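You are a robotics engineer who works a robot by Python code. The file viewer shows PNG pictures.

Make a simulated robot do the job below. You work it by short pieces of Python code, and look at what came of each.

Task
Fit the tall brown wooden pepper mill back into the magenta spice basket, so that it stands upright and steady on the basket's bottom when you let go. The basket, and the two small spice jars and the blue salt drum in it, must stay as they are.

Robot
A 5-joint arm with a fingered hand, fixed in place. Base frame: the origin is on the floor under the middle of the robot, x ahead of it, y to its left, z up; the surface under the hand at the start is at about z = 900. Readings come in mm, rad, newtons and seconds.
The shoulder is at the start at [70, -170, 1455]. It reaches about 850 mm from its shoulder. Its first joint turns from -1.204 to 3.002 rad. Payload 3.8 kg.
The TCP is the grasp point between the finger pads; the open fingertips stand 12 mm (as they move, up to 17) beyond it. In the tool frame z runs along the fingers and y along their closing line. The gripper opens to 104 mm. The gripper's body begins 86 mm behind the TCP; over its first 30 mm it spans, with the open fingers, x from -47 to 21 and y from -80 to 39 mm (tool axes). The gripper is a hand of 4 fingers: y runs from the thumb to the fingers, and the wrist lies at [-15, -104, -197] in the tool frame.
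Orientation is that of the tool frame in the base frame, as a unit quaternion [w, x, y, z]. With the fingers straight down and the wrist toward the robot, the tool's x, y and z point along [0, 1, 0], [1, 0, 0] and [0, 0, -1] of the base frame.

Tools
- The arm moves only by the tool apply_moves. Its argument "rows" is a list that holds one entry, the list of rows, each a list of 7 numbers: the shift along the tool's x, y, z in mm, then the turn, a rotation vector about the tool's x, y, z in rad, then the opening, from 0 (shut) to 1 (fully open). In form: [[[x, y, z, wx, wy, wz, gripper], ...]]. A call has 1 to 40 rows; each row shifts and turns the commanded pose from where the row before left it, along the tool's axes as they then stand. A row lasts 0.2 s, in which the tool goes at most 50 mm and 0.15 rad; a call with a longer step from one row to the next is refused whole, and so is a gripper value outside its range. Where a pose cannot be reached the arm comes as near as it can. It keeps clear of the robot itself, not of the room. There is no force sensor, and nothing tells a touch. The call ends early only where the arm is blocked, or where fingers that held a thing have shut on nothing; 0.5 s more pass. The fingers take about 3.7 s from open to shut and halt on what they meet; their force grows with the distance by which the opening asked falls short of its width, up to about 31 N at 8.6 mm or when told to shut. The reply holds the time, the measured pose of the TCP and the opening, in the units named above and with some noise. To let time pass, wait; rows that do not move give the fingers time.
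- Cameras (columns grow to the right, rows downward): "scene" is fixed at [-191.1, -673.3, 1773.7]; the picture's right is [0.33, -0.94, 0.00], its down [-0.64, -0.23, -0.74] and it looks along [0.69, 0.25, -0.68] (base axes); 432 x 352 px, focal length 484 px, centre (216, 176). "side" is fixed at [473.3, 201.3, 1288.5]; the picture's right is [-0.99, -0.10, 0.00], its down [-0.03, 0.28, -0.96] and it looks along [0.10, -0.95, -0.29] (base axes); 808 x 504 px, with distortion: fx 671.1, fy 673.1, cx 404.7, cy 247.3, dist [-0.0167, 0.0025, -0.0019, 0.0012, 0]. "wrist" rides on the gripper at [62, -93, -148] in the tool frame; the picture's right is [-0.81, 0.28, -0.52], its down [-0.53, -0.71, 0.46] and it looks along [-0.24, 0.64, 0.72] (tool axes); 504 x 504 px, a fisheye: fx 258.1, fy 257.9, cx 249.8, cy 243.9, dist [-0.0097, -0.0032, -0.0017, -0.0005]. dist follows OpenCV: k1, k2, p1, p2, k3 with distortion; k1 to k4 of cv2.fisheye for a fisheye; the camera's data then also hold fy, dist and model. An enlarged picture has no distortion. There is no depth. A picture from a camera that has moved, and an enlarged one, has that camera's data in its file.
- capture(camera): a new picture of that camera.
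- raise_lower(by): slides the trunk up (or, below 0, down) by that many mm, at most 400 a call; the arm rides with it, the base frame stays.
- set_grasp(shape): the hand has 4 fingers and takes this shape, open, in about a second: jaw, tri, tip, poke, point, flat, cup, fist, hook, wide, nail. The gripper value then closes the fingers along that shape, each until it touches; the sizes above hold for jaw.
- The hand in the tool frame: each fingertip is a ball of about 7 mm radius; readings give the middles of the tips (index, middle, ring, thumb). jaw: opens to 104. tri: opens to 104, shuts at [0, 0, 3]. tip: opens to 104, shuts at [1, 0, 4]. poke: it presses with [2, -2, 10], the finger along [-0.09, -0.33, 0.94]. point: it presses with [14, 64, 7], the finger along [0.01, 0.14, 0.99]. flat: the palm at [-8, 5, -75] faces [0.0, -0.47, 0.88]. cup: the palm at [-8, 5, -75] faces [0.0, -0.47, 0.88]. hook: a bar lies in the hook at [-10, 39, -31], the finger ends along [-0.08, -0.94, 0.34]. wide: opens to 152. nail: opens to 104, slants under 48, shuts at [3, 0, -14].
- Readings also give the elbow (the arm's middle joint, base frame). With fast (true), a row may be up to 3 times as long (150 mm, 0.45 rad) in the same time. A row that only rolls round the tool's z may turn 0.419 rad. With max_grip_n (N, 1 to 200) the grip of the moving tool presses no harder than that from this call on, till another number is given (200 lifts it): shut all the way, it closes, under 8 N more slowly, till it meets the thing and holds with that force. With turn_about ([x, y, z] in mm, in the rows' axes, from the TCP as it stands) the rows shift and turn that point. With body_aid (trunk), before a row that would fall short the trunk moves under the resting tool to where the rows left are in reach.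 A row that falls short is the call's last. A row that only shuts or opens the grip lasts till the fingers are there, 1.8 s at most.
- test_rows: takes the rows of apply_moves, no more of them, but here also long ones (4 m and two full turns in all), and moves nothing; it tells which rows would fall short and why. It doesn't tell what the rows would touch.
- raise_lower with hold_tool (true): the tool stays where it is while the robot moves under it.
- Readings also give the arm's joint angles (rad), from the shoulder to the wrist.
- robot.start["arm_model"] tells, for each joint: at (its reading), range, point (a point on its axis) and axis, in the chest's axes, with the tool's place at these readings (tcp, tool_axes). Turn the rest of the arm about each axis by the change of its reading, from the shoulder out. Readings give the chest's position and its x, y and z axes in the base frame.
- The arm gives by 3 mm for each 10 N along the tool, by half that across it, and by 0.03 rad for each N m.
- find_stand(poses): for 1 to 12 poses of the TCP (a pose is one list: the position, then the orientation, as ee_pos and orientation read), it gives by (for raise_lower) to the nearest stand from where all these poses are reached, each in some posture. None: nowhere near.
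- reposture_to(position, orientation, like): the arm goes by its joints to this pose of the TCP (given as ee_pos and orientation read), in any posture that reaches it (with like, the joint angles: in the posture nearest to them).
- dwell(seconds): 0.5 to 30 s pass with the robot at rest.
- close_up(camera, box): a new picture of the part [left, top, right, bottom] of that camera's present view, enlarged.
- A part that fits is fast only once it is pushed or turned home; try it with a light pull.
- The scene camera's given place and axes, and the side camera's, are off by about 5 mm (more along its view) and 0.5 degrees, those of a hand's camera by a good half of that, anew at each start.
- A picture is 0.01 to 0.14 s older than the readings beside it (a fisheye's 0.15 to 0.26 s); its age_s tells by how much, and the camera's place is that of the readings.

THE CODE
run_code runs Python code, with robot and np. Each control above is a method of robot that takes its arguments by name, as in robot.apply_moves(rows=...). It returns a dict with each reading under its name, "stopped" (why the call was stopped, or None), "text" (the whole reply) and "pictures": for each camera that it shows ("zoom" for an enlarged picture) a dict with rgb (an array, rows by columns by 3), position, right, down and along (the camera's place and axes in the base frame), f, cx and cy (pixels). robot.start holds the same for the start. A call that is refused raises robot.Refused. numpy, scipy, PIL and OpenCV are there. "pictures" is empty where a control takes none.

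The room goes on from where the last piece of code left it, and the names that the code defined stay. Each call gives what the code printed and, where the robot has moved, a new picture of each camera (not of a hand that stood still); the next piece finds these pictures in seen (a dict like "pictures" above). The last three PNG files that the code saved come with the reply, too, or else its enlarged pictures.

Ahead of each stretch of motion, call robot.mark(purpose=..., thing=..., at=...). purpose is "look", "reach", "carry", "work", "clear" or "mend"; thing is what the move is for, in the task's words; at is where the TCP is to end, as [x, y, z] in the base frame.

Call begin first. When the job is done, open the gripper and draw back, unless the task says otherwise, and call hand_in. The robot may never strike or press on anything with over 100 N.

Request:
begin()

```text
The code runs in /workdir/runs/start0.
time_s: 0.0
ee_pos: [517.4, -300.5, 1140.6]
orientation: [0.0, 0.708, 0.707, 0.0]
opening: 104.1
shape: jaw
fingertips: [[5.9, 57.6, 2.7], [-10.2, 58.6, 4.2], [-28.2, 59.0, 0.1], [-0.1, -59.3, 2.1]]
joint angles: [-0.925, 2.519, 0.0, 1.995, 0.0, -0.424, 2.519]
elbow: [309.8, -367.8, 1597.9]
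trunk travel left (down, up): [-908.0, 32.0]
chest position: [0.7, -1.0, 1454.2]
chest axes: [[1.0, 0.0, -0.0001], [0.0, 1.0, 0.0002], [0.0001, -0.0002, 1.0]]
at 0 s; pictures: scene, wrist, side
```

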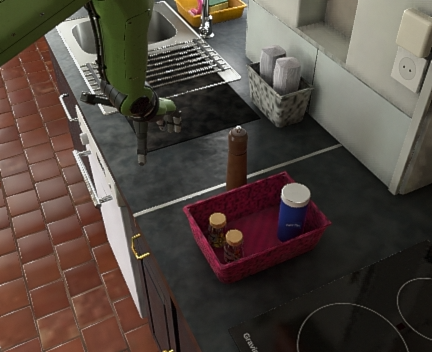

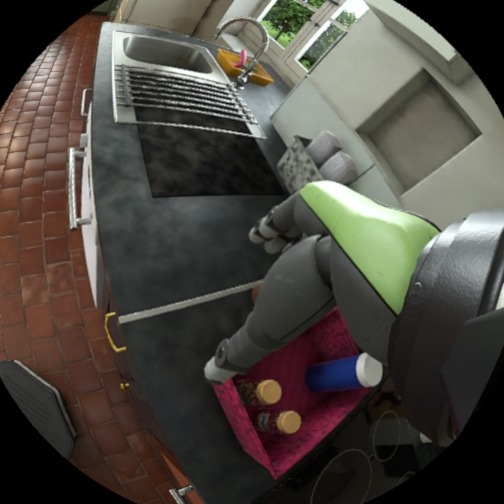

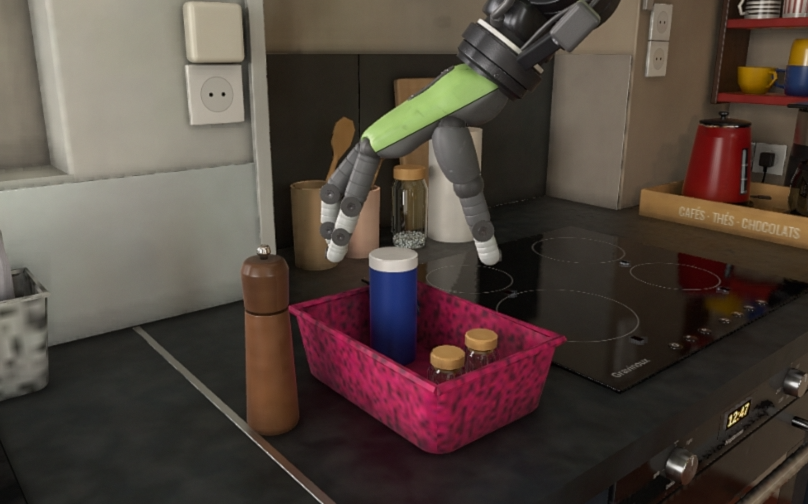

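```python
import json
print({k:v for k,v in robot.start.items() if k not in('pictures',)})
for k,p in robot.start['pictures'].items():
    print(k,{a:(b if a!='rgb' else b.shape) for a,b in p.items()})
z1=robot.close_up(camera='scene',box=[170,110,350,290])
z2=robot.close_up(camera='side',box=[220,220,580,470])
for z in (z1,z2):
    print({a:(b if a!='rgb' else b.shape) for a,b in z['pictures']['zoom'].items()})
```

```text
{'stopped': None, 'text': 'time_s: 0.0\nee_pos: [517.4, -300.5, 1140.6]\norientation: [0.0, 0.708, 0.707, 0.0]\nopening: 104.1\nshape: jaw\nfingertips: [[5.9, 57.6, 2.7], [-10.2, 58.6, 4.2], [-28.2, 59.0, 0.1], [-0.1, -59.3, 2.1]]\njoint angles: [-0.925, 2.519, 0.0, 1.995, 0.0, -0.424, 2.519]\nelbow: [309.8, -367.8, 1597.9]\ntrunk travel left (down, up): [-908.0, 32.0]\nchest position: [0.7, -1.0, 1454.2]\nchest axes: [[1.0, 0.0, -0.0001], [0.0, 1.0, 0.0002], [0.0001, -0.0002, 1.0]]', 'time_s': 0.0, 'ee_pos': [517.4, -300.5, 1140.6], 'orientation': [0.0, 0.708, 0.707, 0.0], 'opening': 104.1, 'shape': 'jaw', 'fingertips': [[5.9, 57.6, 2.7], [-10.2, 58.6, 4.2], [-28.2, 59.0, 0.1], [-0.1, -59.3, 2.1]], 'joint angles': [-0.925, 2.519, 0.0, 1.995, 0.0, -0.424, 2.519], 'elbow': [309.8, -367.8, 1597.9], 'trunk travel left (down, up)': [-908.0, 32.0], 'chest position': [0.7, -1.0, 1454.2], 'chest axes': [[1.0, 0.0, -0.0001], [0.0, 1.0, 0.0002], [0.0001, -0.0002, 1.0]], 'arm_model': {'at': [-0.92485, 2.51886, 0.0, 1.99456, 0.0, -0.42377, 2.51903], 'range': [[-1.15192, 2.96706], [-0.40143, 2.56563], [0.0, 0.0], [0.03491, 2.51327], [0.0, 0.0], [-2.00713, 2.00713], [-3.00197, 3.00197]], 'point': [[69.9, -100.1, 0.1], [69.9, -169.3, 0.1], [136.0, -228.7, 49.9], [308.0, -367.2, 142.5], [358.4, -361.3, 61.7], [412.8, -315.1, -117.4], [445.9, -315.1, -161.3]], 'axis':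 [[0.0, -1.0, 0.0002], [-0.6019, 0.0002, 0.7985], [0.0, 0.0, 0.0], [0.4657, 0.8124, 0.3509], [0.0, 0.0, 0.0], [0.4657, 0.8124, 0.3509], [0.6018, -0.0001, -0.7986]], 'slides': [False, False, False, False, False, False, False], 'tcp': [517.2, -300.1, -314.6], 'tool_axes': [[0.0, 1.0, -0.0001], [1.0, 0.0, 0.0], [0.0, -0.0001, -1.0]]}}
scene {'position': array([-191.1, -673.3, 1773.7]), 'right': array([ 0.3338, -0.9426,  0.    ]), 'down': array([-0.6379, -0.2259, -0.7362]), 'along': array([ 0.694 ,  0.2458, -0.6767]), 'f': 483.6, 'cx': 216.0, 'cy': 176.0, 'age_s': 0.049, 'rgb': (352, 432, 3)}
wrist {'position': array([ 424.4, -240.9, 1289.1]), 'right': array([ 0.2743, -0.811 ,  0.5166]), 'down': array([-0.714 , -0.5317, -0.4556]), 'along': array([ 0.6442, -0.2439, -0.7249]), 'f': 258.1, 'cx': 249.8, 'cy': 243.9, 'fy': 257.9, 'dist': array([-0.0097, -0.0032, -0.0017, -0.0005]), 'model': 'fisheye', 'age_s': 0.202, 'rgb': (504, 504, 3)}
side {'position': array([ 473.3,  201.3, 1288.5]), 'right': array([-0.995 , -0.0996,  0.    ]), 'down': array([-0.0285,  0.285 , -0.9581]), 'along': array([ 0.0954, -0.9533, -0.2865]), 'f': 671.1, 'cx': 404.7, 'cy': 247.3, 'fy': 673.1, 'dist': array([-0.0167,  0.0025, -0.0019,  0.0012,  0.    ]), 'model': 'radial', 'age_s': 0.107, 'rgb': (504, 808, 3)}
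{'position': array([-191.1, -673.3, 1773.7]), 'right': array([ 0.3338, -0.9426,  0.    ]), 'down': array([-0.6379, -0.2259, -0.7362]), 'along': array([ 0.694 ,  0.2458, -0.6767]), 'f': 945.6, 'cx': 130.0, 'cy': 129.1, 'age_s': 0.049, 'rgb': (352, 432, 3)}
{'position': array([ 473.3,  201.3, 1288.5]), 'right': array([-0.995 , -0.0996,  0.    ]), 'down': array([-0.0285,  0.285 , -0.9581]), 'along': array([ 0.0954, -0.9533, -0.2865]), 'f': 1356.6, 'cx': 414.0, 'cy': 54.9, 'age_s': 0.107, 'rgb': (507, 808, 3)}
at 0 s; pictures: 002_zoom.png, 003_zoom.png
```

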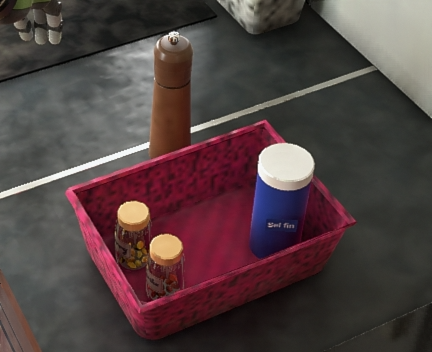

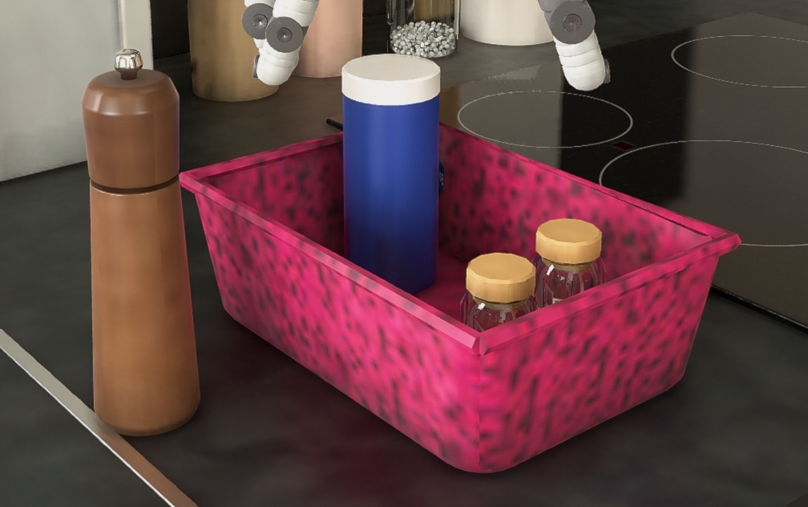

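```python
import cv2
from PIL import Image
Z1=z1['pictures']['zoom'];Z2=z2['pictures']['zoom']
def ray(p,u,v):
    f=p['f'];fy=p.get('fy',f)
    if 'dist' in p and p.get('model')=='fisheye':
        K=np.array([[f,0,p['cx']],[0,fy,p['cy']],[0,0,1]])
        x,y=cv2.fisheye.undistortPoints(np.array([[[u,v]]],float),K,np.array(p['dist']))[0,0]
    elif 'dist' in p:
        K=np.array([[f,0,p['cx']],[0,fy,p['cy']],[0,0,1]])
        x,y=cv2.undistortPoints(np.array([[[u,v]]],float),K,np.array(p['dist']))[0,0]
    else: x,y=(u-p['cx'])/f,(v-p['cy'])/fy
    d=p['right']*x+p['down']*y+p['along']
    return np.array(p['position'],float),d/np.linalg.norm(d)
def tri(*rs):
    A=np.zeros((3,3));b=np.zeros(3)
    for o,d in rs:
        M=np.eye(3)-np.outer(d,d);A+=M;b+=M@o
    P=np.linalg.solve(A,b)
    return P,[round(float(np.linalg.norm(np.cross(P-o,d))),1) for o,d in rs]
def onz(r,z):
    o,d=r;return o+d*(z-o[2])/d[2]
def proj(p,P):
    P=np.atleast_2d(P)-p['position']
    C=np.stack([P@p['right'],P@p['down'],P@p['along']],1)
    f=p['f'];fy=p.get('fy',f);K=np.array([[f,0,p['cx']],[0,fy,p['cy']],[0,0,1.]])
    if p.get('model')=='fisheye':
        return cv2.fisheye.projectPoints(C[None].astype(float),np.zeros(3),np.zeros(3),K,np.array(p['dist']))[0][0]
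    return cv2.projectPoints(C.astype(float),np.zeros(3),np.zeros(3),K,np.array(p.get('dist',np.zeros(5))))[0][:,0]
pts={'knob':((174,37),(128,60)),'salt':((286,161),(391,69)),'jarA':((133,212),(500,266)),'jarB':((166,247),(569,230)),
'c_nearleft':((66,191),(480,342)),'c_farleft':((266,121),(179,175)),'c_nearright':((140,310),(741,236)),'c_farright':((356,222),(425,120))}
for k,(a,b) in pts.items():
    P,e=tri(ray(Z1,*a),ray(Z2,*b));print(k,P.round(1),e)
print(onz(ray(Z2,146,436),900),onz(ray(Z2,480,473),900),onz(ray(Z1,148,338),900))
a=robot.close_up(camera='scene',box=[200,120,275,195])['pictures']['zoom']
b=robot.close_up(camera='side',box=[180,235,370,445])['pictures']['zoom']
c=robot.close_up(camera='wrist',box=[200,280,410,490])['pictures']['zoom']
```

```text
knob [ 676.9 -421.5 1094. ] [0.6, 0.6]
salt [ 566.7 -587.1 1042.4] [0.4, 0.4]
jarA [ 491.6 -435.9  984.2] [1.5, 1.5]
jarB [ 455.8 -486.6  983.4] [1.5, 1.5]
c_nearleft [ 496.8 -352.6  985. ] [2.3, 2.3]
c_farleft [ 689.1 -541.4  985.2] [0.7, 0.7]
c_nearright [ 364.5 -487.4  984.6] [0.1, 0.1]
c_farright [ 555.9 -674.4  981.6] [3.7, 3.7]
[ 671.83772945 -395.49116935  900.        ] [ 498.8147177  -379.87020905  900.        ] [ 391.23202514 -488.06340994  900.        ]
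at 0 s; pictures: 004_zoom.png, 005_zoom.png, 006_zoom.png
```

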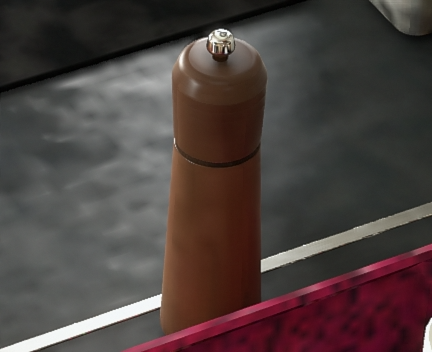

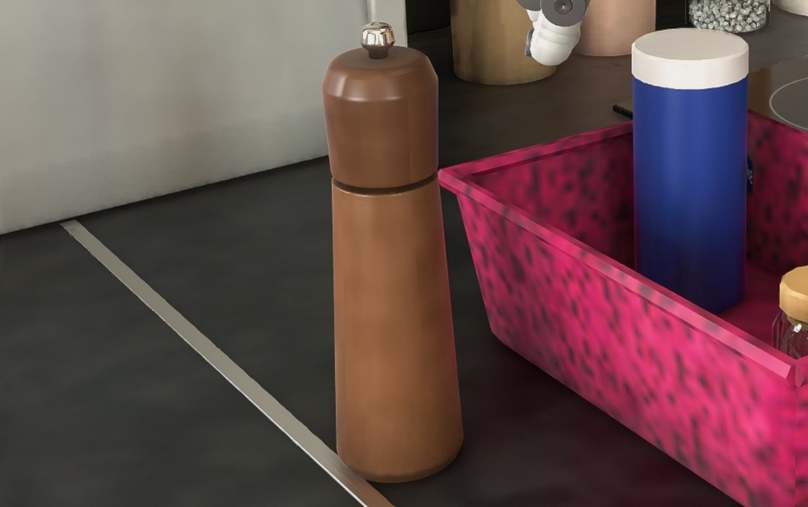

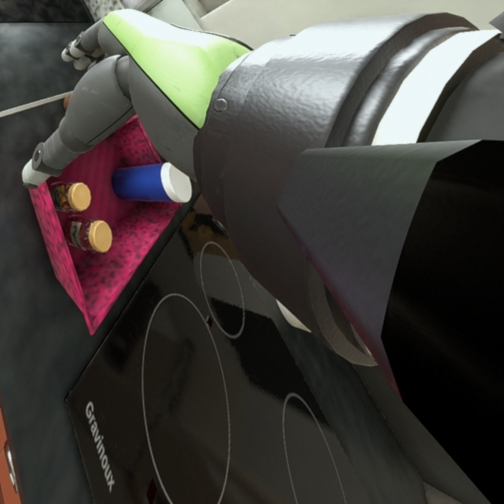

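```python
from scipy.spatial.transform import Rotation as Rot
from scipy.optimize import least_squares
P,e=tri(ray(a,221,41),ray(b,378,36));print('knob',P,e)
M=P[:2].copy()
def on_axis_plane(p,u,v,M):
    o,d=ray(p,u,v);n=np.r_[M-o[:2],0];n/=np.linalg.norm(n)
    return o+d*((np.r_[M,0]-o)@n)/(d@n)
for nm,l,r in [('top',(333,60),(426,57)),('shoulder',(323,86),(438,82)),('head',(326,130),(438,127)),('neck',(331,177),(438,173)),('mid',(334,310),(452,306)),('base',(337,447),(463,436))]:
    L=on_axis_plane(b,*l,M);R=on_axis_plane(b,*r,M);print(nm,((L+R)/2).round(1),np.linalg.norm((L-R)[:2]).round(1))
am=robot.start['arm_model'];IDX=[0,1,3,5,6]
q0=np.array(am['at'])[IDX];rng=np.array(am['range'])[IDX]
pt=np.array(am['point'])[IDX];ax=np.array(am['axis'])[IDX];ax/=np.linalg.norm(ax,axis=1)[:,None]
chest=np.array(robot.start['chest position'])
def fk(q,dz=0):
    p=np.array(am['tcp'],float);R=np.array(am['tool_axes']).T
    for i in range(4,-1,-1):
        Ri=Rot.from_rotvec(ax[i]*(q[i]-q0[i])).as_matrix()
        p=pt[i]+Ri@(p-pt[i]);R=Ri@R
    return p+chest+[0,0,dz],R
def ik_up(P,up_t,qi=None,dz=0):
    def f(q):
        p,R=fk(q,dz);return np.r_[p-P,300*(R@up_t-[0,0,1])]
    s=least_squares(f,np.clip(q0 if qi is None else qi,rng[:,0]+1e-4,rng[:,1]-1e-4),bounds=(rng[:,0],rng[:,1]))
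    return s.x,np.linalg.norm(s.fun)
C=np.array([526.5,-514]);U=np.array([.714,-.70]);V=np.array([.70,.714])
T=C+5*U+15*V;print(T)
for nm,P in [('start',[517,-300,1140]),('above',[*M,1140]),('grasp',[*M,1058]),('lift',[*M,1175]),('over',[*T,1175]),('place',[*T,1062])]:
    for dz in (0,-100):
        q,e=ik_up(np.array(P),np.array([0,0,-1.]),dz=dz);p,R=fk(q,dz)
        print(nm,dz,q.round(2),round(e,2),'yaw of y',np.degrees(np.arctan2(R[1,1],R[0,1])).round(1))
d=robot.close_up(camera='scene',box=[205,175,315,270])['pictures']['zoom']
```

```text
knob [ 676.90032362 -421.59290938 1093.9908164 ] [0.2, 0.2]
top [ 676.9 -421.6 1084.4] 37.9
shoulder [ 677.1 -421.5 1073.2] 47.1
head [ 677.6 -421.4 1053.5] 46.2
neck [ 677.8 -421.3 1032.5] 44.5
mid [ 677.7 -421.3  970.2] 50.4
base [ 678.3 -421.1  904.5] 55.4
[ 540.57 -506.79]
start 0 [-0.92  2.52  2.   -0.43  2.52] 0.0 yaw of y 0.1
start -100 [-0.63  2.36  1.85  0.25  1.9 ] 0.0 yaw of y 36.5
above 0 [-1.15  2.57  1.24  0.05  2.8 ] 32.91 yaw of y -15.1
above -100 [-1.    2.57  1.16  0.3   2.65] 11.58 yaw of y -5.8
grasp 0 [-1.15  2.57  1.4  -0.12  2.78] 86.38 yaw of y -14.5
grasp -100 [-1.14  2.57  1.22  0.09  2.78] 27.31 yaw of y -14.2
lift 0 [-1.11  2.57  1.21  0.13  2.76] 23.01 yaw of y -12.4
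lift -100 [-0.95  2.57  1.12  0.4   2.6 ] 8.83 yaw of y -2.5
over 0 [-0.88  2.13  1.34  0.33  2.02] 0.0 yaw of y 8.0
over -100 [-0.76  2.18  1.1   0.87  1.75] 0.0 yaw of y 32.4
place 0 [-1.15  2.26  1.47 -0.2   2.6 ] 19.8 yaw of y -22.2
place -100 [-0.9   2.14  1.37  0.24  2.09] 0.0 yaw of y 3.3
at 0 s; pictures: 007_zoom.png
```

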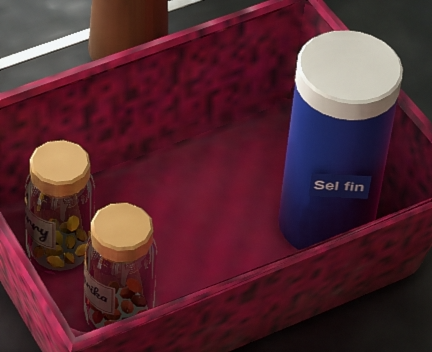

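```python
rs=np.random.RandomState(0)
def sols(P,up,dz,n=14):
    out=[]
    for i in range(n):
        qi=q0 if i==0 else rs.uniform(rng[:,0],rng[:,1])
        q,e=ik_up(np.array(P,float),up,qi,dz)
        if e<0.1 and not any(np.abs(q-o).max()<0.02 for o in out): out.append(q)
    return out
def marg(q): return np.minimum(q-rng[:,0],rng[:,1]-q).min()
for al in (0,15,30,45,60,75,90):
    up=np.array([np.sin(np.radians(al)),0,-np.cos(np.radians(al))])
    for dz in (0,-100,-200,-300):
        s=''
        for nm,P in [('g',[*M,1055]),('p',[*T,1060])]:
            for q in sols(P,up,dz,8):
                p,R=fk(q,dz)
                s+=f" | {nm} {q.round(2)} m{marg(q):.2f} yaw{np.degrees(np.arctan2(R[1,1],R[0,1])):.0f}"
        print(al,dz,s)
```

```text
0 0  | g [ 0.76  0.38  0.9  -1.1   0.46] m0.78 yaw-37 | p [ 0.43  0.6   1.36 -1.49  1.04] m0.51 yaw-69
0 -100  | g [ 0.84  0.41  1.11 -1.39  0.46] m0.61 yaw-40 | p [-0.91  2.14  1.38  0.23  2.11] m0.24 yaw3 | p [ 0.57  0.65  1.49 -1.79  1.02] m0.22 yaw-75
0 -200  | g [ 0.99  0.43  1.18 -1.6   0.39] m0.41 yaw-39 | p [-0.78  2.17  1.14  0.81  1.77] m0.38 yaw30 | p [ 0.76  0.69  1.54 -1.98  0.88] m0.02 yaw-74
0 -300  | g [ 1.21  0.43  1.12 -1.73  0.25] m0.27 yaw-35 | p [-0.7   2.25  0.93  1.16  1.74] m0.31 yaw39
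15 0  | g [ 0.67  0.4   1.01 -1.1   0.92] m0.80 yaw-57 | p [ 0.33  0.63  1.45 -1.47  1.48] m0.54 yaw-86
15 -100  | g [ 0.75  0.43  1.22 -1.4   0.92] m0.61 yaw-59 | p [-0.89  2.08  1.41  0.15  2.51] m0.27 yaw-20 | p [ 0.48  0.68  1.58 -1.79  1.48] m0.22 yaw-93
15 -200  | g [ 0.91  0.45  1.29 -1.61  0.85] m0.39 yaw-60 | p [-0.76  2.12  1.15  0.74  2.22] m0.39 yaw6
15 -300  | g [-0.84  2.55  1.04  0.58  2.94] m0.02 yaw-17 | g [ 1.13  0.46  1.25 -1.76  0.72] m0.25 yaw-56 | p [-0.69  2.21  0.94  1.09  2.2 ] m0.36 yaw15
30 0  | g [ 0.54  0.42  1.15 -0.99  1.27] m0.82 yaw-68 | p [ 0.17  0.68  1.56 -1.29  1.79] m0.72 yaw-90
30 -100  | g [ 0.62  0.46  1.37 -1.3   1.29] m0.70 yaw-71 | p [-0.82  1.96  1.55 -0.11  2.84] m0.16 yaw-43 | p [ 0.33  0.72  1.72 -1.66  1.81] m0.34 yaw-99
30 -200  | g [ 0.78  0.48  1.46 -1.55  1.23] m0.46 yaw-73 | g [-0.93  2.49  1.35  0.02 -2.9 ] m0.08 yaw-43 | p [-0.68  2.    1.23  0.62  2.52] m0.47 yaw-13 | p [ 0.54  0.75  1.79 -1.93  1.71] m0.08 yaw-103
30 -300  | g [ 1.    0.48  1.45 -1.72  1.12] m0.28 yaw-72 | p [-0.6   2.1   1.02  0.98  2.53] m0.46 yaw-4
45 0  | g [ 0.42  0.44  1.21 -0.76  1.53] m0.85 yaw-71 | p [-0.02  0.77  1.6  -0.91  2.03] m0.91 yaw-83
45 -100  | g [ 0.48  0.49  1.47 -1.1   1.56] m0.89 yaw-75 | p [-0.92  2.03  1.79 -0.72 -2.84] m0.17 yaw-75 | p [ 0.11  0.82  1.83 -1.39  2.1 ] m0.62 yaw-96
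45 -200  | g [ 0.63  0.51  1.6  -1.38  1.53] m0.62 yaw-79 | g [-0.92  2.47  1.54 -0.35 -2.59] m0.10 yaw-60 | p [-0.56  1.82  1.32  0.49  2.69] m0.31 yaw-27 | p [ 0.35  0.82  1.92 -1.74  2.02] m0.26 yaw-104
45 -300  | g [ 0.84  0.51  1.62 -1.6   1.44] m0.41 yaw-80 | g [-0.69  2.4   1.46 -0.01 -2.8 ] m0.17 yaw-49 | p [-0.49  1.96  1.13  0.86  2.74] m0.26 yaw-16
60 0  | g [ 0.33  0.46  1.16 -0.42  1.72] m0.86 yaw-70 | p [-0.14  0.85  1.44 -0.3   2.18] m0.82 yaw-69
60 -100  | g [ 0.35  0.53  1.48 -0.78  1.79] m0.93 yaw-74 | p [-0.27  1.15  1.75 -0.59  2.52] m0.48 yaw-72 | p [-1.14  2.23  1.84 -1.13 -2.27] m0.01 yaw-90
60 -200  | g [ 0.47  0.57  1.67 -1.11  1.79] m0.85 yaw-79 | g [-1.    2.51  1.65 -0.74 -2.26] m0.06 yaw-72 | p [-0.41  1.6   1.38  0.42  2.74] m0.26 yaw-35 | p [ 0.08  1.    2.01 -1.41  2.39] m0.51 yaw-98
60 -300  | g [ 0.68  0.56  1.74 -1.38  1.71] m0.62 yaw-82 | g [-0.7   2.39  1.67 -0.47 -2.51] m0.18 yaw-65 | p [-0.36  1.78  1.22  0.75  2.86] m0.15 yaw-24 | p [ 0.42  0.93  2.05 -1.75  2.16] m0.26 yaw-106
75 0  | g [ 0.33  0.46  0.98 -0.    1.85] m0.86 yaw-67 | p [-0.08  0.8   1.15  0.23  2.23] m0.78 yaw-60
75 -100  | g [ 0.27  0.56  1.38 -0.37  1.96] m0.96 yaw-69 | p [-0.21  1.08  1.37  0.21  2.49] m0.51 yaw-52
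75 -200  | g [ 0.34  0.63  1.64 -0.73  2.01] m0.87 yaw-74 | p [-0.26  1.38  1.34  0.47  2.73] m0.27 yaw-38 | p [-0.92  2.13  1.99 -1.36 -2.28] m0.23 yaw-96
75 -300  | g [ 0.52  0.64  1.78 -1.06  1.97] m0.74 yaw-79 | g [-0.82  2.47  1.77 -0.91 -2.18] m0.10 yaw-77 | p [-0.22  1.58  1.26  0.71  2.91] m0.09 yaw-29 | p [ 0.04  1.24  2.11 -1.37  2.72] m0.28 yaw-97
90 0  | g [0.46 0.42 0.57 0.5  1.95] m0.54 yaw-64 | p [0.08 0.69 0.81 0.66 2.26] m0.74 yaw-57
90 -100  | g [0.29 0.54 1.16 0.08 2.09] m0.91 yaw-63 | p [-0.06  0.93  1.13  0.55  2.5 ] m0.51 yaw-48
90 -200  | g [ 0.28  0.66  1.48 -0.26  2.2 ] m0.80 yaw-65 | p [-0.11  1.17  1.23  0.62  2.73] m0.27 yaw-38
90 -300  | g [ 0.39  0.71  1.7  -0.62  2.22] m0.78 yaw-71 | g [-0.99  2.56  1.74 -1.24 -1.88] m0.01 yaw-82 | p [-0.08  1.38  1.23  0.73  2.94] m0.07 yaw-31
at 0 s; pictures: none, as the robot has not moved
```

```python
S=robot.start['pictures']['scene'];SD=robot.start['pictures']['side']
for uv in [(345,147),(395,193),(312,116),(430,185),(280,126),(305,118)]: print('scene',uv,onz(ray(S,*uv),900).round())
def fk_all(q,dz=0):
    Ps=[p.copy() for p in pt]+[np.array(am['tcp'],float)]
    for i in range(4,-1,-1):
        Ri=Rot.from_rotvec(ax[i]*(q[i]-q0[i])).as_matrix()
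        for j in range(i+1,6): Ps[j]=pt[i]+Ri@(Ps[j]-pt[i])
    return np.array(Ps)+chest+[0,0,dz]
def upv(al): return np.array([np.sin(np.radians(al)),0,-np.cos(np.radians(al))])
for al in (-20,-10,0,10):
    for dz in (-200,-300,-350,-400):
        q,e=ik_up(np.array([*M,1057]),upv(al),dz=dz);print('elbow up',al,dz,q.round(2),round(e,1))
for al in (0,20):
    qg,e=ik_up(np.array([*M,1150]),upv(al),np.array([.7,.4,1,-1.1,.6]))
    print(al,qg,e)
    for s in np.linspace(0,1,11):
        q=q0+(qg-q0)*s;p,R=fk(q);A=fk_all(q)
        print(round(s,1),p.round(),'z',R[:,2].round(2),'elbow',A[2].round(),'wrist',A[3].round())
```

```text
scene (345, 147) [ 943. -662.  900.]
scene (395, 193) [ 798. -811.  900.]
scene (312, 116) [1062. -544.  900.]
scene (430, 185) [ 859. -895.  900.]
scene (280, 126) [ 979. -463.  900.]
scene (305, 118) [1044. -526.  900.]
elbow up -20 -200 [-0.92  2.57  1.29  0.18  2.09] 14.0
elbow up -20 -300 [-0.77  2.57  1.18  0.47  1.98] 10.2
elbow up -20 -350 [-0.7   2.57  1.12  0.6   1.94] 15.5
elbow up -20 -400 [-0.64  2.57  1.05  0.72  1.92] 25.0
elbow up -10 -200 [-0.95  2.57  1.2   0.3   2.34] 14.4
elbow up -10 -300 [-0.81  2.57  1.09  0.58  2.23] 14.0
elbow up -10 -350 [-0.74  2.57  1.03  0.7   2.19] 20.6
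elbow up -10 -400 [-0.69  2.57  0.96  0.82  2.17] 31.0
elbow up 0 -200 [-0.98  2.57  1.14  0.35  2.63] 9.9
elbow up 0 -300 [-0.84  2.57  1.02  0.63  2.52] 11.4
elbow up 0 -350 [-0.78  2.57  0.96  0.75  2.49] 18.6
elbow up 0 -400 [-0.72  2.57  0.89  0.86  2.47] 29.6
elbow up 10 -200 [-0.99  2.57  1.13  0.34  2.92] 0.1
elbow up 10 -300 [-0.86  2.57  1.    0.63  2.81] 1.6
elbow up 10 -350 [-0.8   2.57  0.93  0.75  2.78] 8.9
elbow up 10 -400 [-0.75  2.57  0.86  0.87  2.77] 19.9
0 [ 0.83030268  0.40898378  1.10205458 -1.3818477   0.46232069] 1.5000000574971926e-06
0.0 [ 518. -301. 1140.] z [ 0. -0. -1.] elbow [ 309. -368. 1597.] wrist [ 413. -316. 1337.]
0.1 [ 579. -389. 1223.] z [ 0.29 -0.11 -0.95] elbow [ 248. -422. 1601.] wrist [ 421. -374. 1380.]
0.2 [ 599. -485. 1299.] z [ 0.48 -0.26 -0.84] elbow [ 188. -464. 1582.] wrist [ 414. -429. 1411.]
0.3 [ 585. -578. 1349.] z [ 0.54 -0.42 -0.73] elbow [ 139. -493. 1540.] wrist [ 399. -479. 1425.]
0.4 [ 553. -656. 1363.] z [ 0.5  -0.54 -0.67] elbow [ 107. -508. 1482.] wrist [ 385. -519. 1420.]
0.5 [ 520. -708. 1339.] z [ 0.41 -0.6  -0.69] elbow [  99. -508. 1417.] wrist [ 381. -544. 1400.]
0.6 [ 506. -725. 1286.] z [ 0.3  -0.57 -0.76] elbow [ 114. -493. 1353.] wrist [ 392. -551. 1370.]
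0.7 [ 518. -702. 1223.] z [ 0.21 -0.46 -0.86] elbow [ 150. -463. 1300.] wrist [ 422. -537. 1340.]
0.8 [ 559. -640. 1169.] z [ 0.14 -0.3  -0.94] elbow [ 202. -421. 1265.] wrist [ 470. -502. 1321.]
0.9 [ 617. -544. 1142.] z [ 0.07 -0.13 -0.99] elbow [ 262. -368. 1253.] wrist [ 528. -445. 1321.]
1.0 [ 677. -422. 1150.] z [ 0. -0. -1.] elbow [ 321. -305. 1266.] wrist [ 587. -367. 1347.]
20 [ 0.70460687  0.43898238  1.26420774 -1.36384621  1.05622206] 1.5000000575114518e-06
0.0 [ 518. -301. 1140.] z [ 0. -0. -1.] elbow [ 309. -368. 1597.] wrist [ 413. -316. 1337.]
0.1 [ 573. -380. 1214.] z [ 0.27 -0.07 -0.96] elbow [ 250. -421. 1600.] wrist [ 418. -370. 1375.]
0.2 [ 593. -465. 1281.] z [ 0.47 -0.17 -0.87] elbow [ 192. -463. 1580.] wrist [ 410. -420. 1401.]
0.3 [ 586. -548. 1327.] z [ 0.57 -0.29 -0.77] elbow [ 143. -492. 1540.] wrist [ 396. -465. 1412.]
0.4 [ 562. -618. 1342.] z [ 0.59 -0.39 -0.71] elbow [ 110. -507. 1484.] wrist [ 384. -500. 1407.]
0.5 [ 538. -666. 1325.] z [ 0.56 -0.45 -0.7 ] elbow [  97. -508. 1420.] wrist [ 380. -521. 1388.]
0.6 [ 526. -685. 1283.] z [ 0.51 -0.44 -0.74] elbow [ 105. -495. 1356.] wrist [ 389. -527. 1361.]
0.7 [ 536. -670. 1229.] z [ 0.45 -0.37 -0.81] elbow [ 135. -467. 1300.] wrist [ 414. -514. 1334.]
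0.8 [ 570. -619. 1180.] z [ 0.41 -0.22 -0.88] elbow [ 180. -427. 1258.] wrist [ 454. -483. 1315.]
0.9 [ 621. -534. 1150.] z [ 0.37 -0.04 -0.93] elbow [ 236. -375. 1238.] wrist [ 505. -432. 1312.]
1.0 [ 677. -422. 1150.] z [ 0.31  0.15 -0.94] elbow [ 292. -315. 1239.] wrist [ 558. -363. 1330.]
at 0 s; pictures: none, as the robot has not moved
```

```python
import time
def rodr(a,t):
    K=np.array([[0,-a[2],a[1]],[a[2],0,-a[0]],[-a[1],a[0],0]]);return np.eye(3)+np.sin(t)*K+(1-np.cos(t))*K@K
TCP0=np.array(am['tcp'],float);RT0=Rot.from_matrix(np.array(am['tool_axes']).T).as_matrix()
def fk(q,dz=0):
    p=TCP0;R=RT0
    for i in range(4,-1,-1):
        Ri=rodr(ax[i],q[i]-q0[i]);p=pt[i]+Ri@(p-pt[i]);R=Ri@R
    return p+chest+[0,0,dz],R
def plan(qa,qb,N=16,wr=150,wj=60):
    def f(x):
        Q=np.vstack([qa,x.reshape(-1,5),qb]);F=[fk(q) for q in Q]
        P=np.array([p for p,R in F]);Rs=np.array([R.ravel() for p,R in F])
        return np.r_[np.diff(P,axis=0).ravel(),wr/1.414*np.diff(Rs,axis=0).ravel(),wj*np.diff(Q,axis=0).ravel(),3*np.maximum(0,1140-P[:,2])]
    x0=np.linspace(qa,qb,N+1)[1:-1].ravel()
    s=least_squares(f,x0,bounds=(np.tile(rng[:,0]+.03,N-1),np.tile(rng[:,1]-.03,N-1)),max_nfev=40)
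    return np.vstack([qa,s.x.reshape(-1,5),qb])
for al in (0,30,55):
    t=time.time()
    qg,e=ik_up(np.array([*M,1150]),upv(al),np.array([.7,.4,1,-1.1,.6]))
    Q=plan(q0,qg);print(al,time.time()-t)
    for q in Q[::2]:
        p,R=fk(q);A=fk_all(q);print(q.round(2),p.round(),'z',R[:,2].round(2),'y',R[:,1].round(2),'elbow',A[2].round(),'wrist',A[3].round())
```

```text
0 1.4506773948669434
[-0.92  2.52  1.99 -0.42  2.52] [ 518. -301. 1140.] z [ 0. -0. -1.] y [1. 0. 0.] elbow [ 309. -368. 1597.] wrist [ 413. -316. 1337.]
[-0.8   2.21  2.07 -0.5   2.28] [ 502. -336. 1159.] z [ 0.13  0.05 -0.99] y [ 0.99 -0.06  0.12] elbow [ 236. -443. 1575.] wrist [ 373. -355. 1341.]
[-0.63  1.81  2.11 -0.55  1.96] [ 494. -365. 1171.] z [ 0.3   0.08 -0.95] y [ 0.95 -0.13  0.29] elbow [ 141. -500. 1502.] wrist [ 334. -383. 1327.]
[-0.42  1.36  2.11 -0.65  1.57] [ 501. -385. 1172.] z [ 0.48  0.05 -0.88] y [ 0.86 -0.23  0.46] elbow [  68. -502. 1376.] wrist [ 315. -384. 1295.]
[-0.18  0.97  2.06 -0.81  1.2 ] [ 528. -395. 1164.] z [ 0.55 -0.06 -0.84] y [ 0.77 -0.35  0.53] elbow [  65. -450. 1259.] wrist [ 335. -361. 1272.]
[ 0.06  0.71  1.96 -1.02  0.92] [ 566. -401. 1158.] z [ 0.48 -0.14 -0.87] y [ 0.74 -0.46  0.49] elbow [ 116. -391. 1199.] wrist [ 386. -340. 1276.]
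[ 0.31  0.55  1.77 -1.21  0.72] [ 605. -408. 1153.] z [ 0.34 -0.15 -0.93] y [ 0.76 -0.54  0.36] elbow [ 187. -349. 1188.] wrist [ 450. -335. 1297.]
[ 0.56  0.46  1.49 -1.34  0.57] [ 643. -415. 1151.] z [ 0.17 -0.1  -0.98] y [ 0.77 -0.61  0.19] elbow [ 257. -322. 1213.] wrist [ 519. -345. 1323.]
[ 0.83  0.41  1.1  -1.38  0.46] [ 677. -422. 1150.] z [ 0. -0. -1.] y [ 0.77 -0.64  0.  ] elbow [ 321. -305. 1266.] wrist [ 587. -367. 1347.]
30 1.2488799095153809
[-0.92  2.52  1.99 -0.42  2.52] [ 518. -301. 1140.] z [ 0. -0. -1.] y [1. 0. 0.] elbow [ 309. -368. 1597.] wrist [ 413. -316. 1337.]
[-0.8   2.23  2.05 -0.47  2.38] [ 505. -333. 1159.] z [ 0.12  0.1  -0.99] y [ 0.99 -0.12  0.1 ] elbow [ 240. -439. 1577.] wrist [ 378. -356. 1341.]
[-0.65  1.86  2.08 -0.51  2.18] [ 499. -360. 1172.] z [ 0.28  0.19 -0.94] y [ 0.94 -0.24  0.24] elbow [ 154. -495. 1514.] wrist [ 342. -387. 1329.]
[-0.47  1.45  2.08 -0.57  1.92] [ 505. -381. 1175.] z [ 0.48  0.22 -0.85] y [ 0.84 -0.4   0.37] elbow [  79. -507. 1406.] wrist [ 319. -396. 1299.]
[-0.26  1.08  2.04 -0.7   1.67] [ 528. -393. 1170.] z [ 0.61  0.18 -0.77] y [ 0.7  -0.56  0.43] elbow [  58. -470. 1293.] wrist [ 328. -381. 1270.]
[-0.05  0.81  1.96 -0.86  1.49] [ 562. -401. 1163.] z [ 0.65  0.11 -0.75] y [ 0.58 -0.71  0.4 ] elbow [  90. -417. 1220.] wrist [ 366. -360. 1261.]
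[ 0.17  0.64  1.82 -1.04  1.38] [ 601. -408. 1157.] z [ 0.62  0.09 -0.78] y [ 0.49 -0.82  0.3 ] elbow [ 146. -373. 1191.] wrist [ 418. -348. 1272.]
[ 0.39  0.53  1.63 -1.19  1.31] [ 640. -415. 1153.] z [ 0.55  0.11 -0.83] y [ 0.41 -0.9   0.16] elbow [ 209. -342. 1194.] wrist [ 477. -348. 1291.]
[ 0.61  0.46  1.36 -1.29  1.29] [ 677. -422. 1150.] z [ 0.47  0.16 -0.87] y [ 0.32 -0.95  0.  ] elbow [ 270. -320. 1222.] wrist [ 537. -359. 1313.]
55 1.2514331340789795
[-0.92  2.52  1.99 -0.42  2.52] [ 518. -301. 1140.] z [ 0. -0. -1.] y [1. 0. 0.] elbow [ 309. -368. 1597.] wrist [ 413. -316. 1337.]
[-0.81  2.25  2.04 -0.44  2.43] [ 508. -330. 1159.] z [ 0.1   0.13 -0.99] y [ 0.99 -0.13  0.09] elbow [ 245. -435. 1579.] wrist [ 383. -357. 1343.]
[-0.67  1.92  2.05 -0.44  2.29] [ 503. -356. 1173.] z [ 0.26  0.25 -0.93] y [ 0.94 -0.27  0.19] elbow [ 166. -490. 1526.] wrist [ 351. -391. 1333.]
[-0.51  1.55  2.04 -0.47  2.11] [ 508. -376. 1179.] z [ 0.45  0.32 -0.83] y [ 0.86 -0.42  0.3 ] elbow [  93. -510. 1434.] wrist [ 327. -408. 1306.]
[-0.33  1.2   1.99 -0.52  1.93] [ 528. -390. 1176.] z [ 0.62  0.33 -0.71] y [ 0.73 -0.59  0.36] elbow [  59. -487. 1329.] wrist [ 326. -405. 1271.]
[-0.15  0.93  1.91 -0.6   1.81] [ 560. -400. 1170.] z [ 0.72  0.29 -0.63] y [ 0.59 -0.73  0.34] elbow [  70. -442. 1249.] wrist [ 350. -389. 1247.]
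[ 0.03  0.74  1.8  -0.7   1.73] [ 597. -407. 1163.] z [ 0.77  0.25 -0.58] y [ 0.47 -0.85  0.26] elbow [ 108. -399. 1205.] wrist [ 390. -376. 1239.]
[ 0.2   0.61  1.66 -0.8   1.71] [ 637. -414. 1156.] z [ 0.79  0.23 -0.57] y [ 0.36 -0.92  0.14] elbow [ 156. -365. 1188.] wrist [ 436. -367. 1242.]
[ 0.38  0.52  1.48 -0.88  1.71] [ 677. -422. 1150.] z [ 0.79  0.22 -0.57] y [ 0.26 -0.96  0.  ] elbow [ 208. -338. 1191.] wrist [ 485. -366. 1251.]
at 0 s; pictures: none, as the robot has not moved
```

```python
def pose(r):
    w,x,y,z=r['orientation'];return np.array(r['ee_pos'],float),Rot.from_quat([x,y,z,w]).as_matrix()
def tips(r):
    p,R=pose(r);return p+np.array(r['fingertips'])@R.T
def overlay(pic,pts,name,rad=7,sc=2):
    im=cv2.resize(pic['rgb'],None,fx=sc,fy=sc,interpolation=cv2.INTER_CUBIC).copy()
    for P,(u,v) in zip(pts,proj(pic,pts)):
        rr=rad*pic['f']/((P-pic['position'])@pic['along'])*sc
        c=(int((u+.5)*sc),int((v+.5)*sc))
        cv2.circle(im,c,int(rr),(0,255,0),1);cv2.circle(im,c,1,(255,0,0),-1)
    Image.fromarray(im).save(name)
h1=robot.close_up(camera='side',box=[300,100,520,280])['pictures']['zoom']
h2=robot.close_up(camera='scene',box=[115,100,195,172])['pictures']['zoom']
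overlay(h1,tips(robot.start),'h1.png');overlay(h2,tips(robot.start),'h2.png')
def rows_from(poses,p,R,g):
    rows=[]
    gs=np.broadcast_to(g,len(poses))
    for (p2,R2),gi in zip(poses,gs):
        rows.append([*(R.T@(p2-p)),*Rot.from_matrix(R.T@R2).as_rotvec(),float(gi)]);p,R=p2,R2
    return [[float(v) for v in r] for r in rows]
qg,e=ik_up(np.array([*M,1135]),upv(0),np.array([.7,.4,1,-1.1,.6]))
Rg=fk(qg)[1]
qg,e=ik_up(np.array([*M,1135])+2.5*Rg[:,0],upv(0),qg)
Q=plan(q0,qg)
from scipy.interpolate import CubicSpline
cs=CubicSpline(np.linspace(0,1,len(Q)),Q)
def ease(n):
    t=np.arange(1,n+1)/n;return .5*(3*t**2-2*t**3)+.5*t
Qs=cs(ease(24))
poses=[fk(q) for q in Qs]
p0,R0=pose(robot.start)
rows=rows_from(poses,p0,R0,1.0)
print(np.round(rows,3));print(np.array([p for p,R in poses]).round())
print(robot.test_rows(rows=[rows])['text'])
```

```text
[[-7.4710e+00 -2.7670e+00 -2.9220e+00 -2.0000e-02  9.0000e-03  8.0000e-03
   1.0000e+00]
 [-8.1080e+00 -3.6920e+00 -4.7010e+00 -2.6000e-02  1.1000e-02  1.2000e-02
   1.0000e+00]
 [-9.1120e+00 -3.8280e+00 -5.3460e+00 -3.2000e-02  1.4000e-02  1.3000e-02
   1.0000e+00]
 [-9.8280e+00 -3.6310e+00 -5.7620e+00 -4.0000e-02  1.6000e-02  1.5000e-02
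   1.0000e+00]
 [-1.0169e+01 -3.0440e+00 -5.7950e+00 -4.9000e-02  1.8000e-02  1.7000e-02
   1.0000e+00]
 [-1.0068e+01 -1.9470e+00 -5.2370e+00 -6.0000e-02  1.9000e-02  2.0000e-02
   1.0000e+00]
 [-9.4600e+00 -2.8300e-01 -3.8550e+00 -7.0000e-02  1.6000e-02  2.4000e-02
   1.0000e+00]
 [-8.3430e+00  1.8780e+00 -1.5120e+00 -7.8000e-02  1.0000e-02  3.0000e-02
   1.0000e+00]
 [-6.7570e+00  4.2800e+00  1.6360e+00 -7.9000e-02 -2.0000e-03  3.8000e-02
   1.0000e+00]
 [-4.7940e+00  6.5380e+00  5.1220e+00 -7.0000e-02 -1.6000e-02  4.6000e-02
   1.0000e+00]
 [-2.5790e+00  8.3660e+00  8.2700e+00 -5.1000e-02 -3.0000e-02  5.1000e-02
   1.0000e+00]
 [-3.2900e-01  9.6960e+00  1.0487e+01 -2.6000e-02 -3.9000e-02  5.3000e-02
   1.0000e+00]
 [ 1.6980e+00  1.0612e+01  1.1539e+01 -1.0000e-03 -4.3000e-02  5.0000e-02
   1.0000e+00]
 [ 3.3300e+00  1.1225e+01  1.1557e+01  2.1000e-02 -4.2000e-02  4.4000e-02
   1.0000e+00]
 [ 4.5050e+00  1.1615e+01  1.0833e+01  3.8000e-02 -3.9000e-02  3.8000e-02
   1.0000e+00]
 [ 5.2580e+00  1.1795e+01  9.6590e+00  4.9000e-02 -3.5000e-02  3.1000e-02
   1.0000e+00]
 [ 5.6590e+00  1.1754e+01  8.2420e+00  5.6000e-02 -3.0000e-02  2.5000e-02
   1.0000e+00]
 [ 5.7690e+00  1.1474e+01  6.7410e+00  6.0000e-02 -2.5000e-02  2.0000e-02
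   1.0000e+00]
 [ 5.6310e+00  1.0937e+01  5.3290e+00  6.0000e-02 -2.1000e-02  1.6000e-02
   1.0000e+00]
 [ 5.3200e+00  1.0198e+01  3.8760e+00  5.9000e-02 -1.6000e-02  1.2000e-02
   1.0000e+00]
 [ 4.8560e+00  9.2300e+00  2.6070e+00  5.5000e-02 -1.3000e-02  9.0000e-03
   1.0000e+00]
 [ 4.2420e+00  8.0320e+00  2.1720e+00  5.0000e-02 -9.0000e-03  7.0000e-03
   1.0000e+00]
 [ 3.5660e+00  6.6610e+00  2.3150e+00  4.4000e-02 -6.0000e-03  4.0000e-03
   1.0000e+00]
 [ 2.8750e+00  5.1990e+00  2.6070e+00  3.6000e-02 -4.0000e-03  3.0000e-03
   1.0000e+00]]
[[ 515. -308. 1144.]
 [ 511. -316. 1148.]
 [ 506. -325. 1153.]
 [ 502. -335. 1158.]
 [ 498. -345. 1163.]
 [ 494. -356. 1167.]
 [ 493. -365. 1170.]
 [ 493. -374. 1171.]
 [ 497. -381. 1170.]
 [ 504. -387. 1167.]
 [ 515. -391. 1164.]
 [ 528. -394. 1160.]
 [ 543. -397. 1156.]
 [ 559. -400. 1153.]
 [ 575. -402. 1150.]
 [ 591. -404. 1147.]
 [ 606. -407. 1145.]
 [ 620. -409. 1143.]
 [ 633. -411. 1142.]
 [ 645. -414. 1141.]
 [ 656. -415. 1140.]
 [ 665. -417. 1139.]
 [ 673. -419. 1137.]
 [ 678. -420. 1135.]]
every row is in reach
fingertips at the last pose, as now bent (base frame): [[728.0, -451.0, 1132.0], [718.0, -465.0, 1131.0], [707.0, -478.0, 1135.0], [633.0, -382.0, 1133.0]]
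at 0 s; pictures: scene, wrist, side, h1.png, h2.png
```

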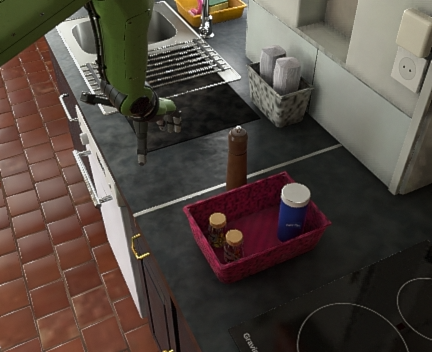

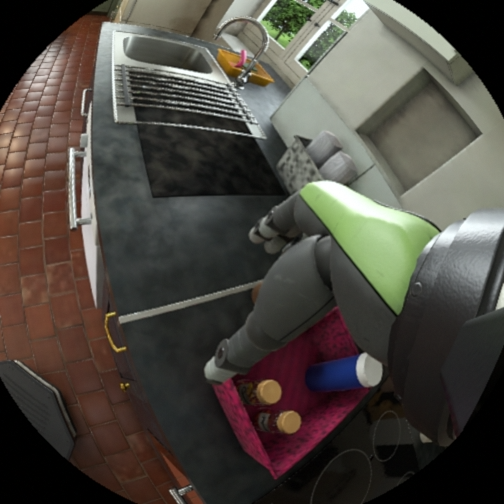

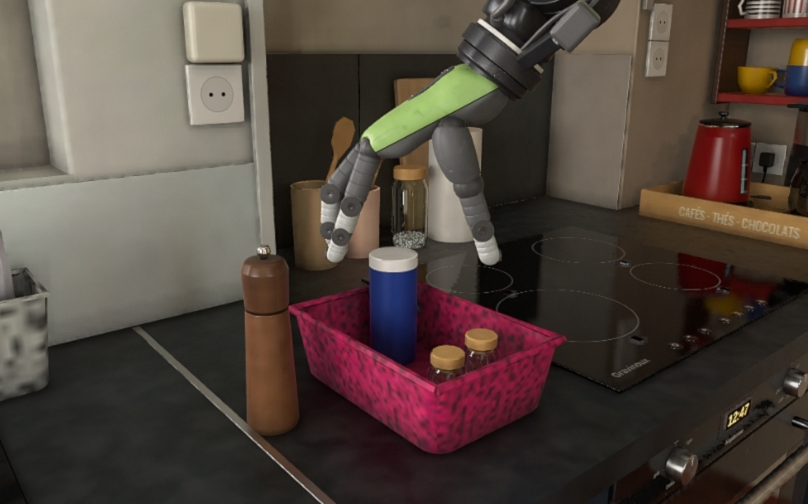

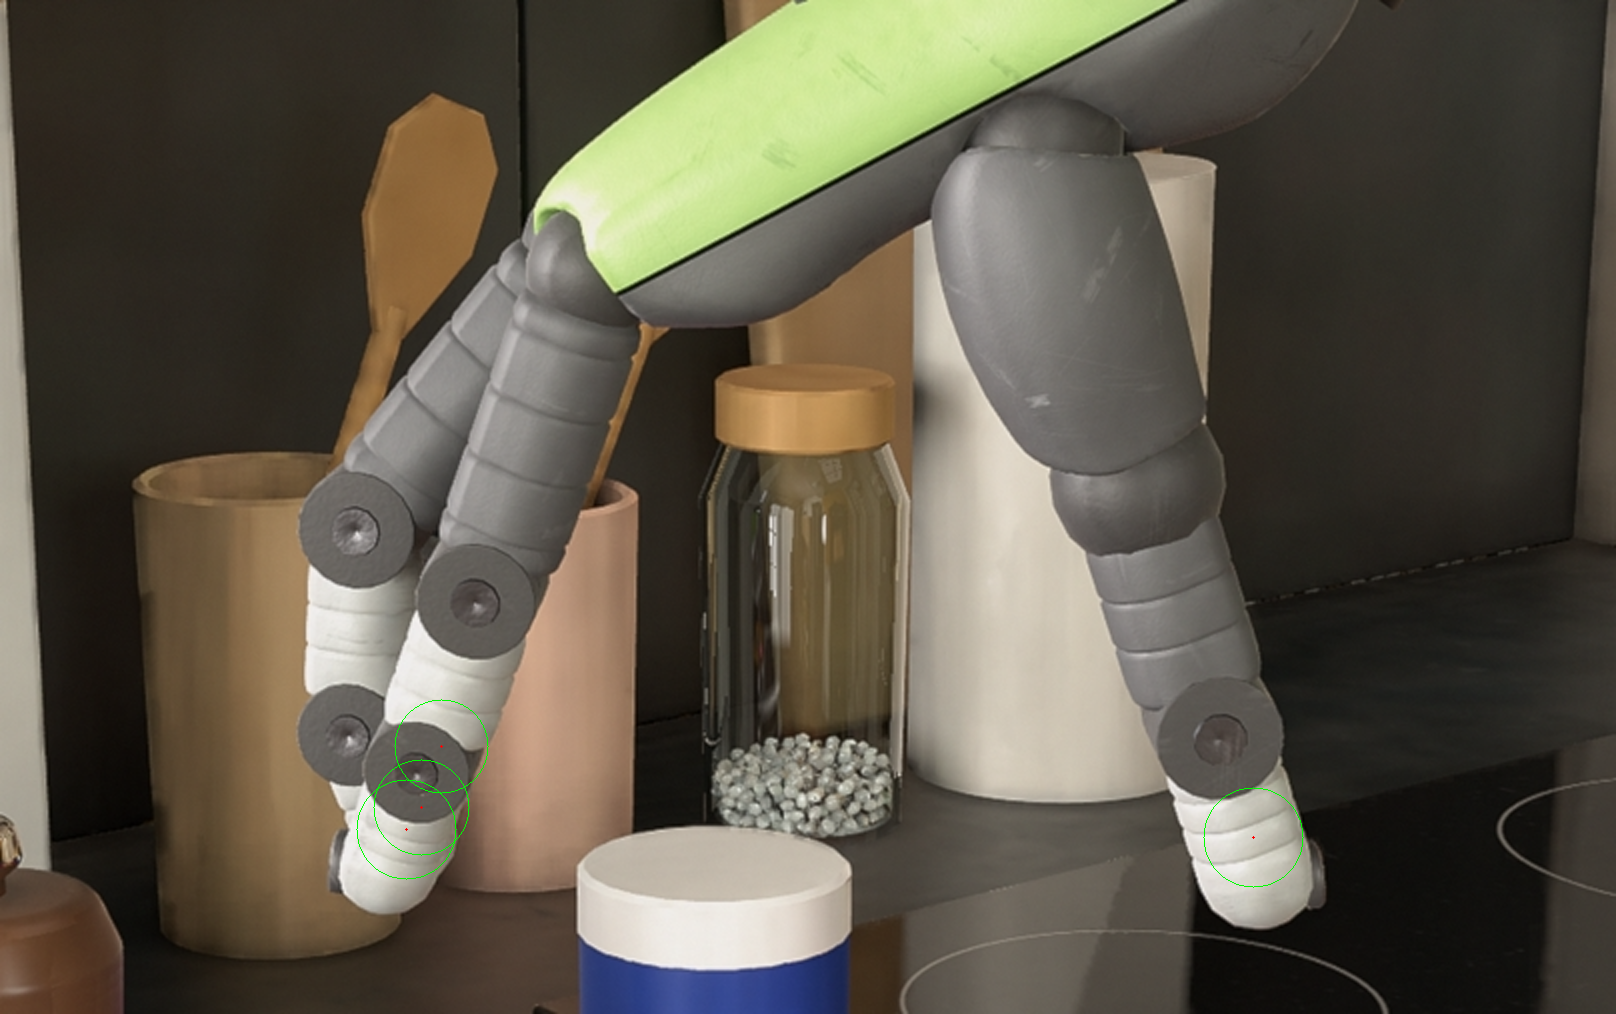

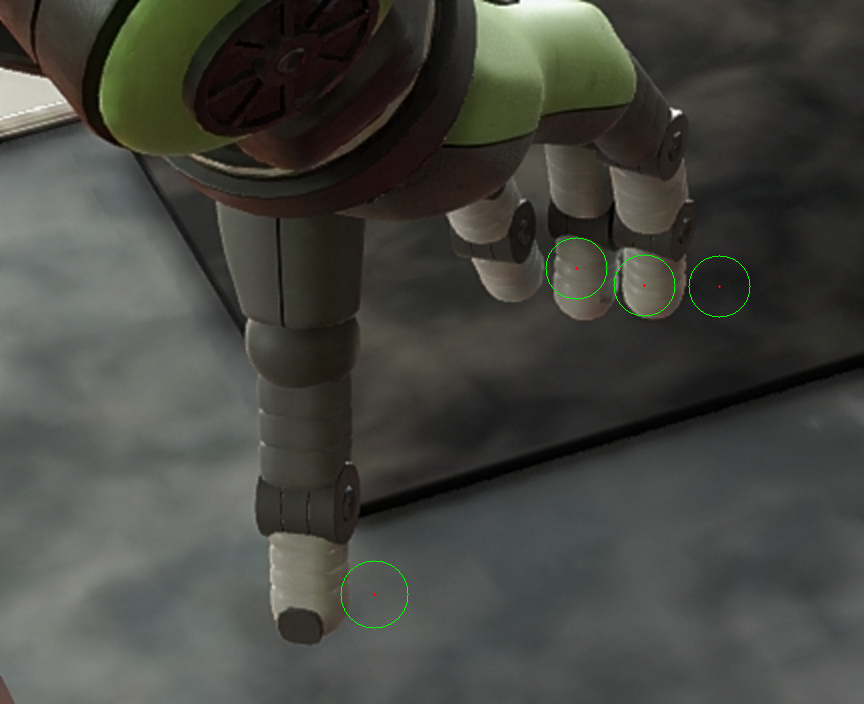

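```python
w1=robot.close_up(camera='wrist',box=[195,345,315,485])['pictures']['zoom']
w2=robot.close_up(camera='wrist',box=[225,200,325,310])['pictures']['zoom']
w3=robot.close_up(camera='wrist',box=[295,295,400,410])['pictures']['zoom']
overlay(w1,tips(robot.start),'w1.png');overlay(w2,tips(robot.start),'w2.png');overlay(w3,tips(robot.start),'w3.png')
```

```text
at 0 s; pictures: w1.png, w2.png, w3.png
```

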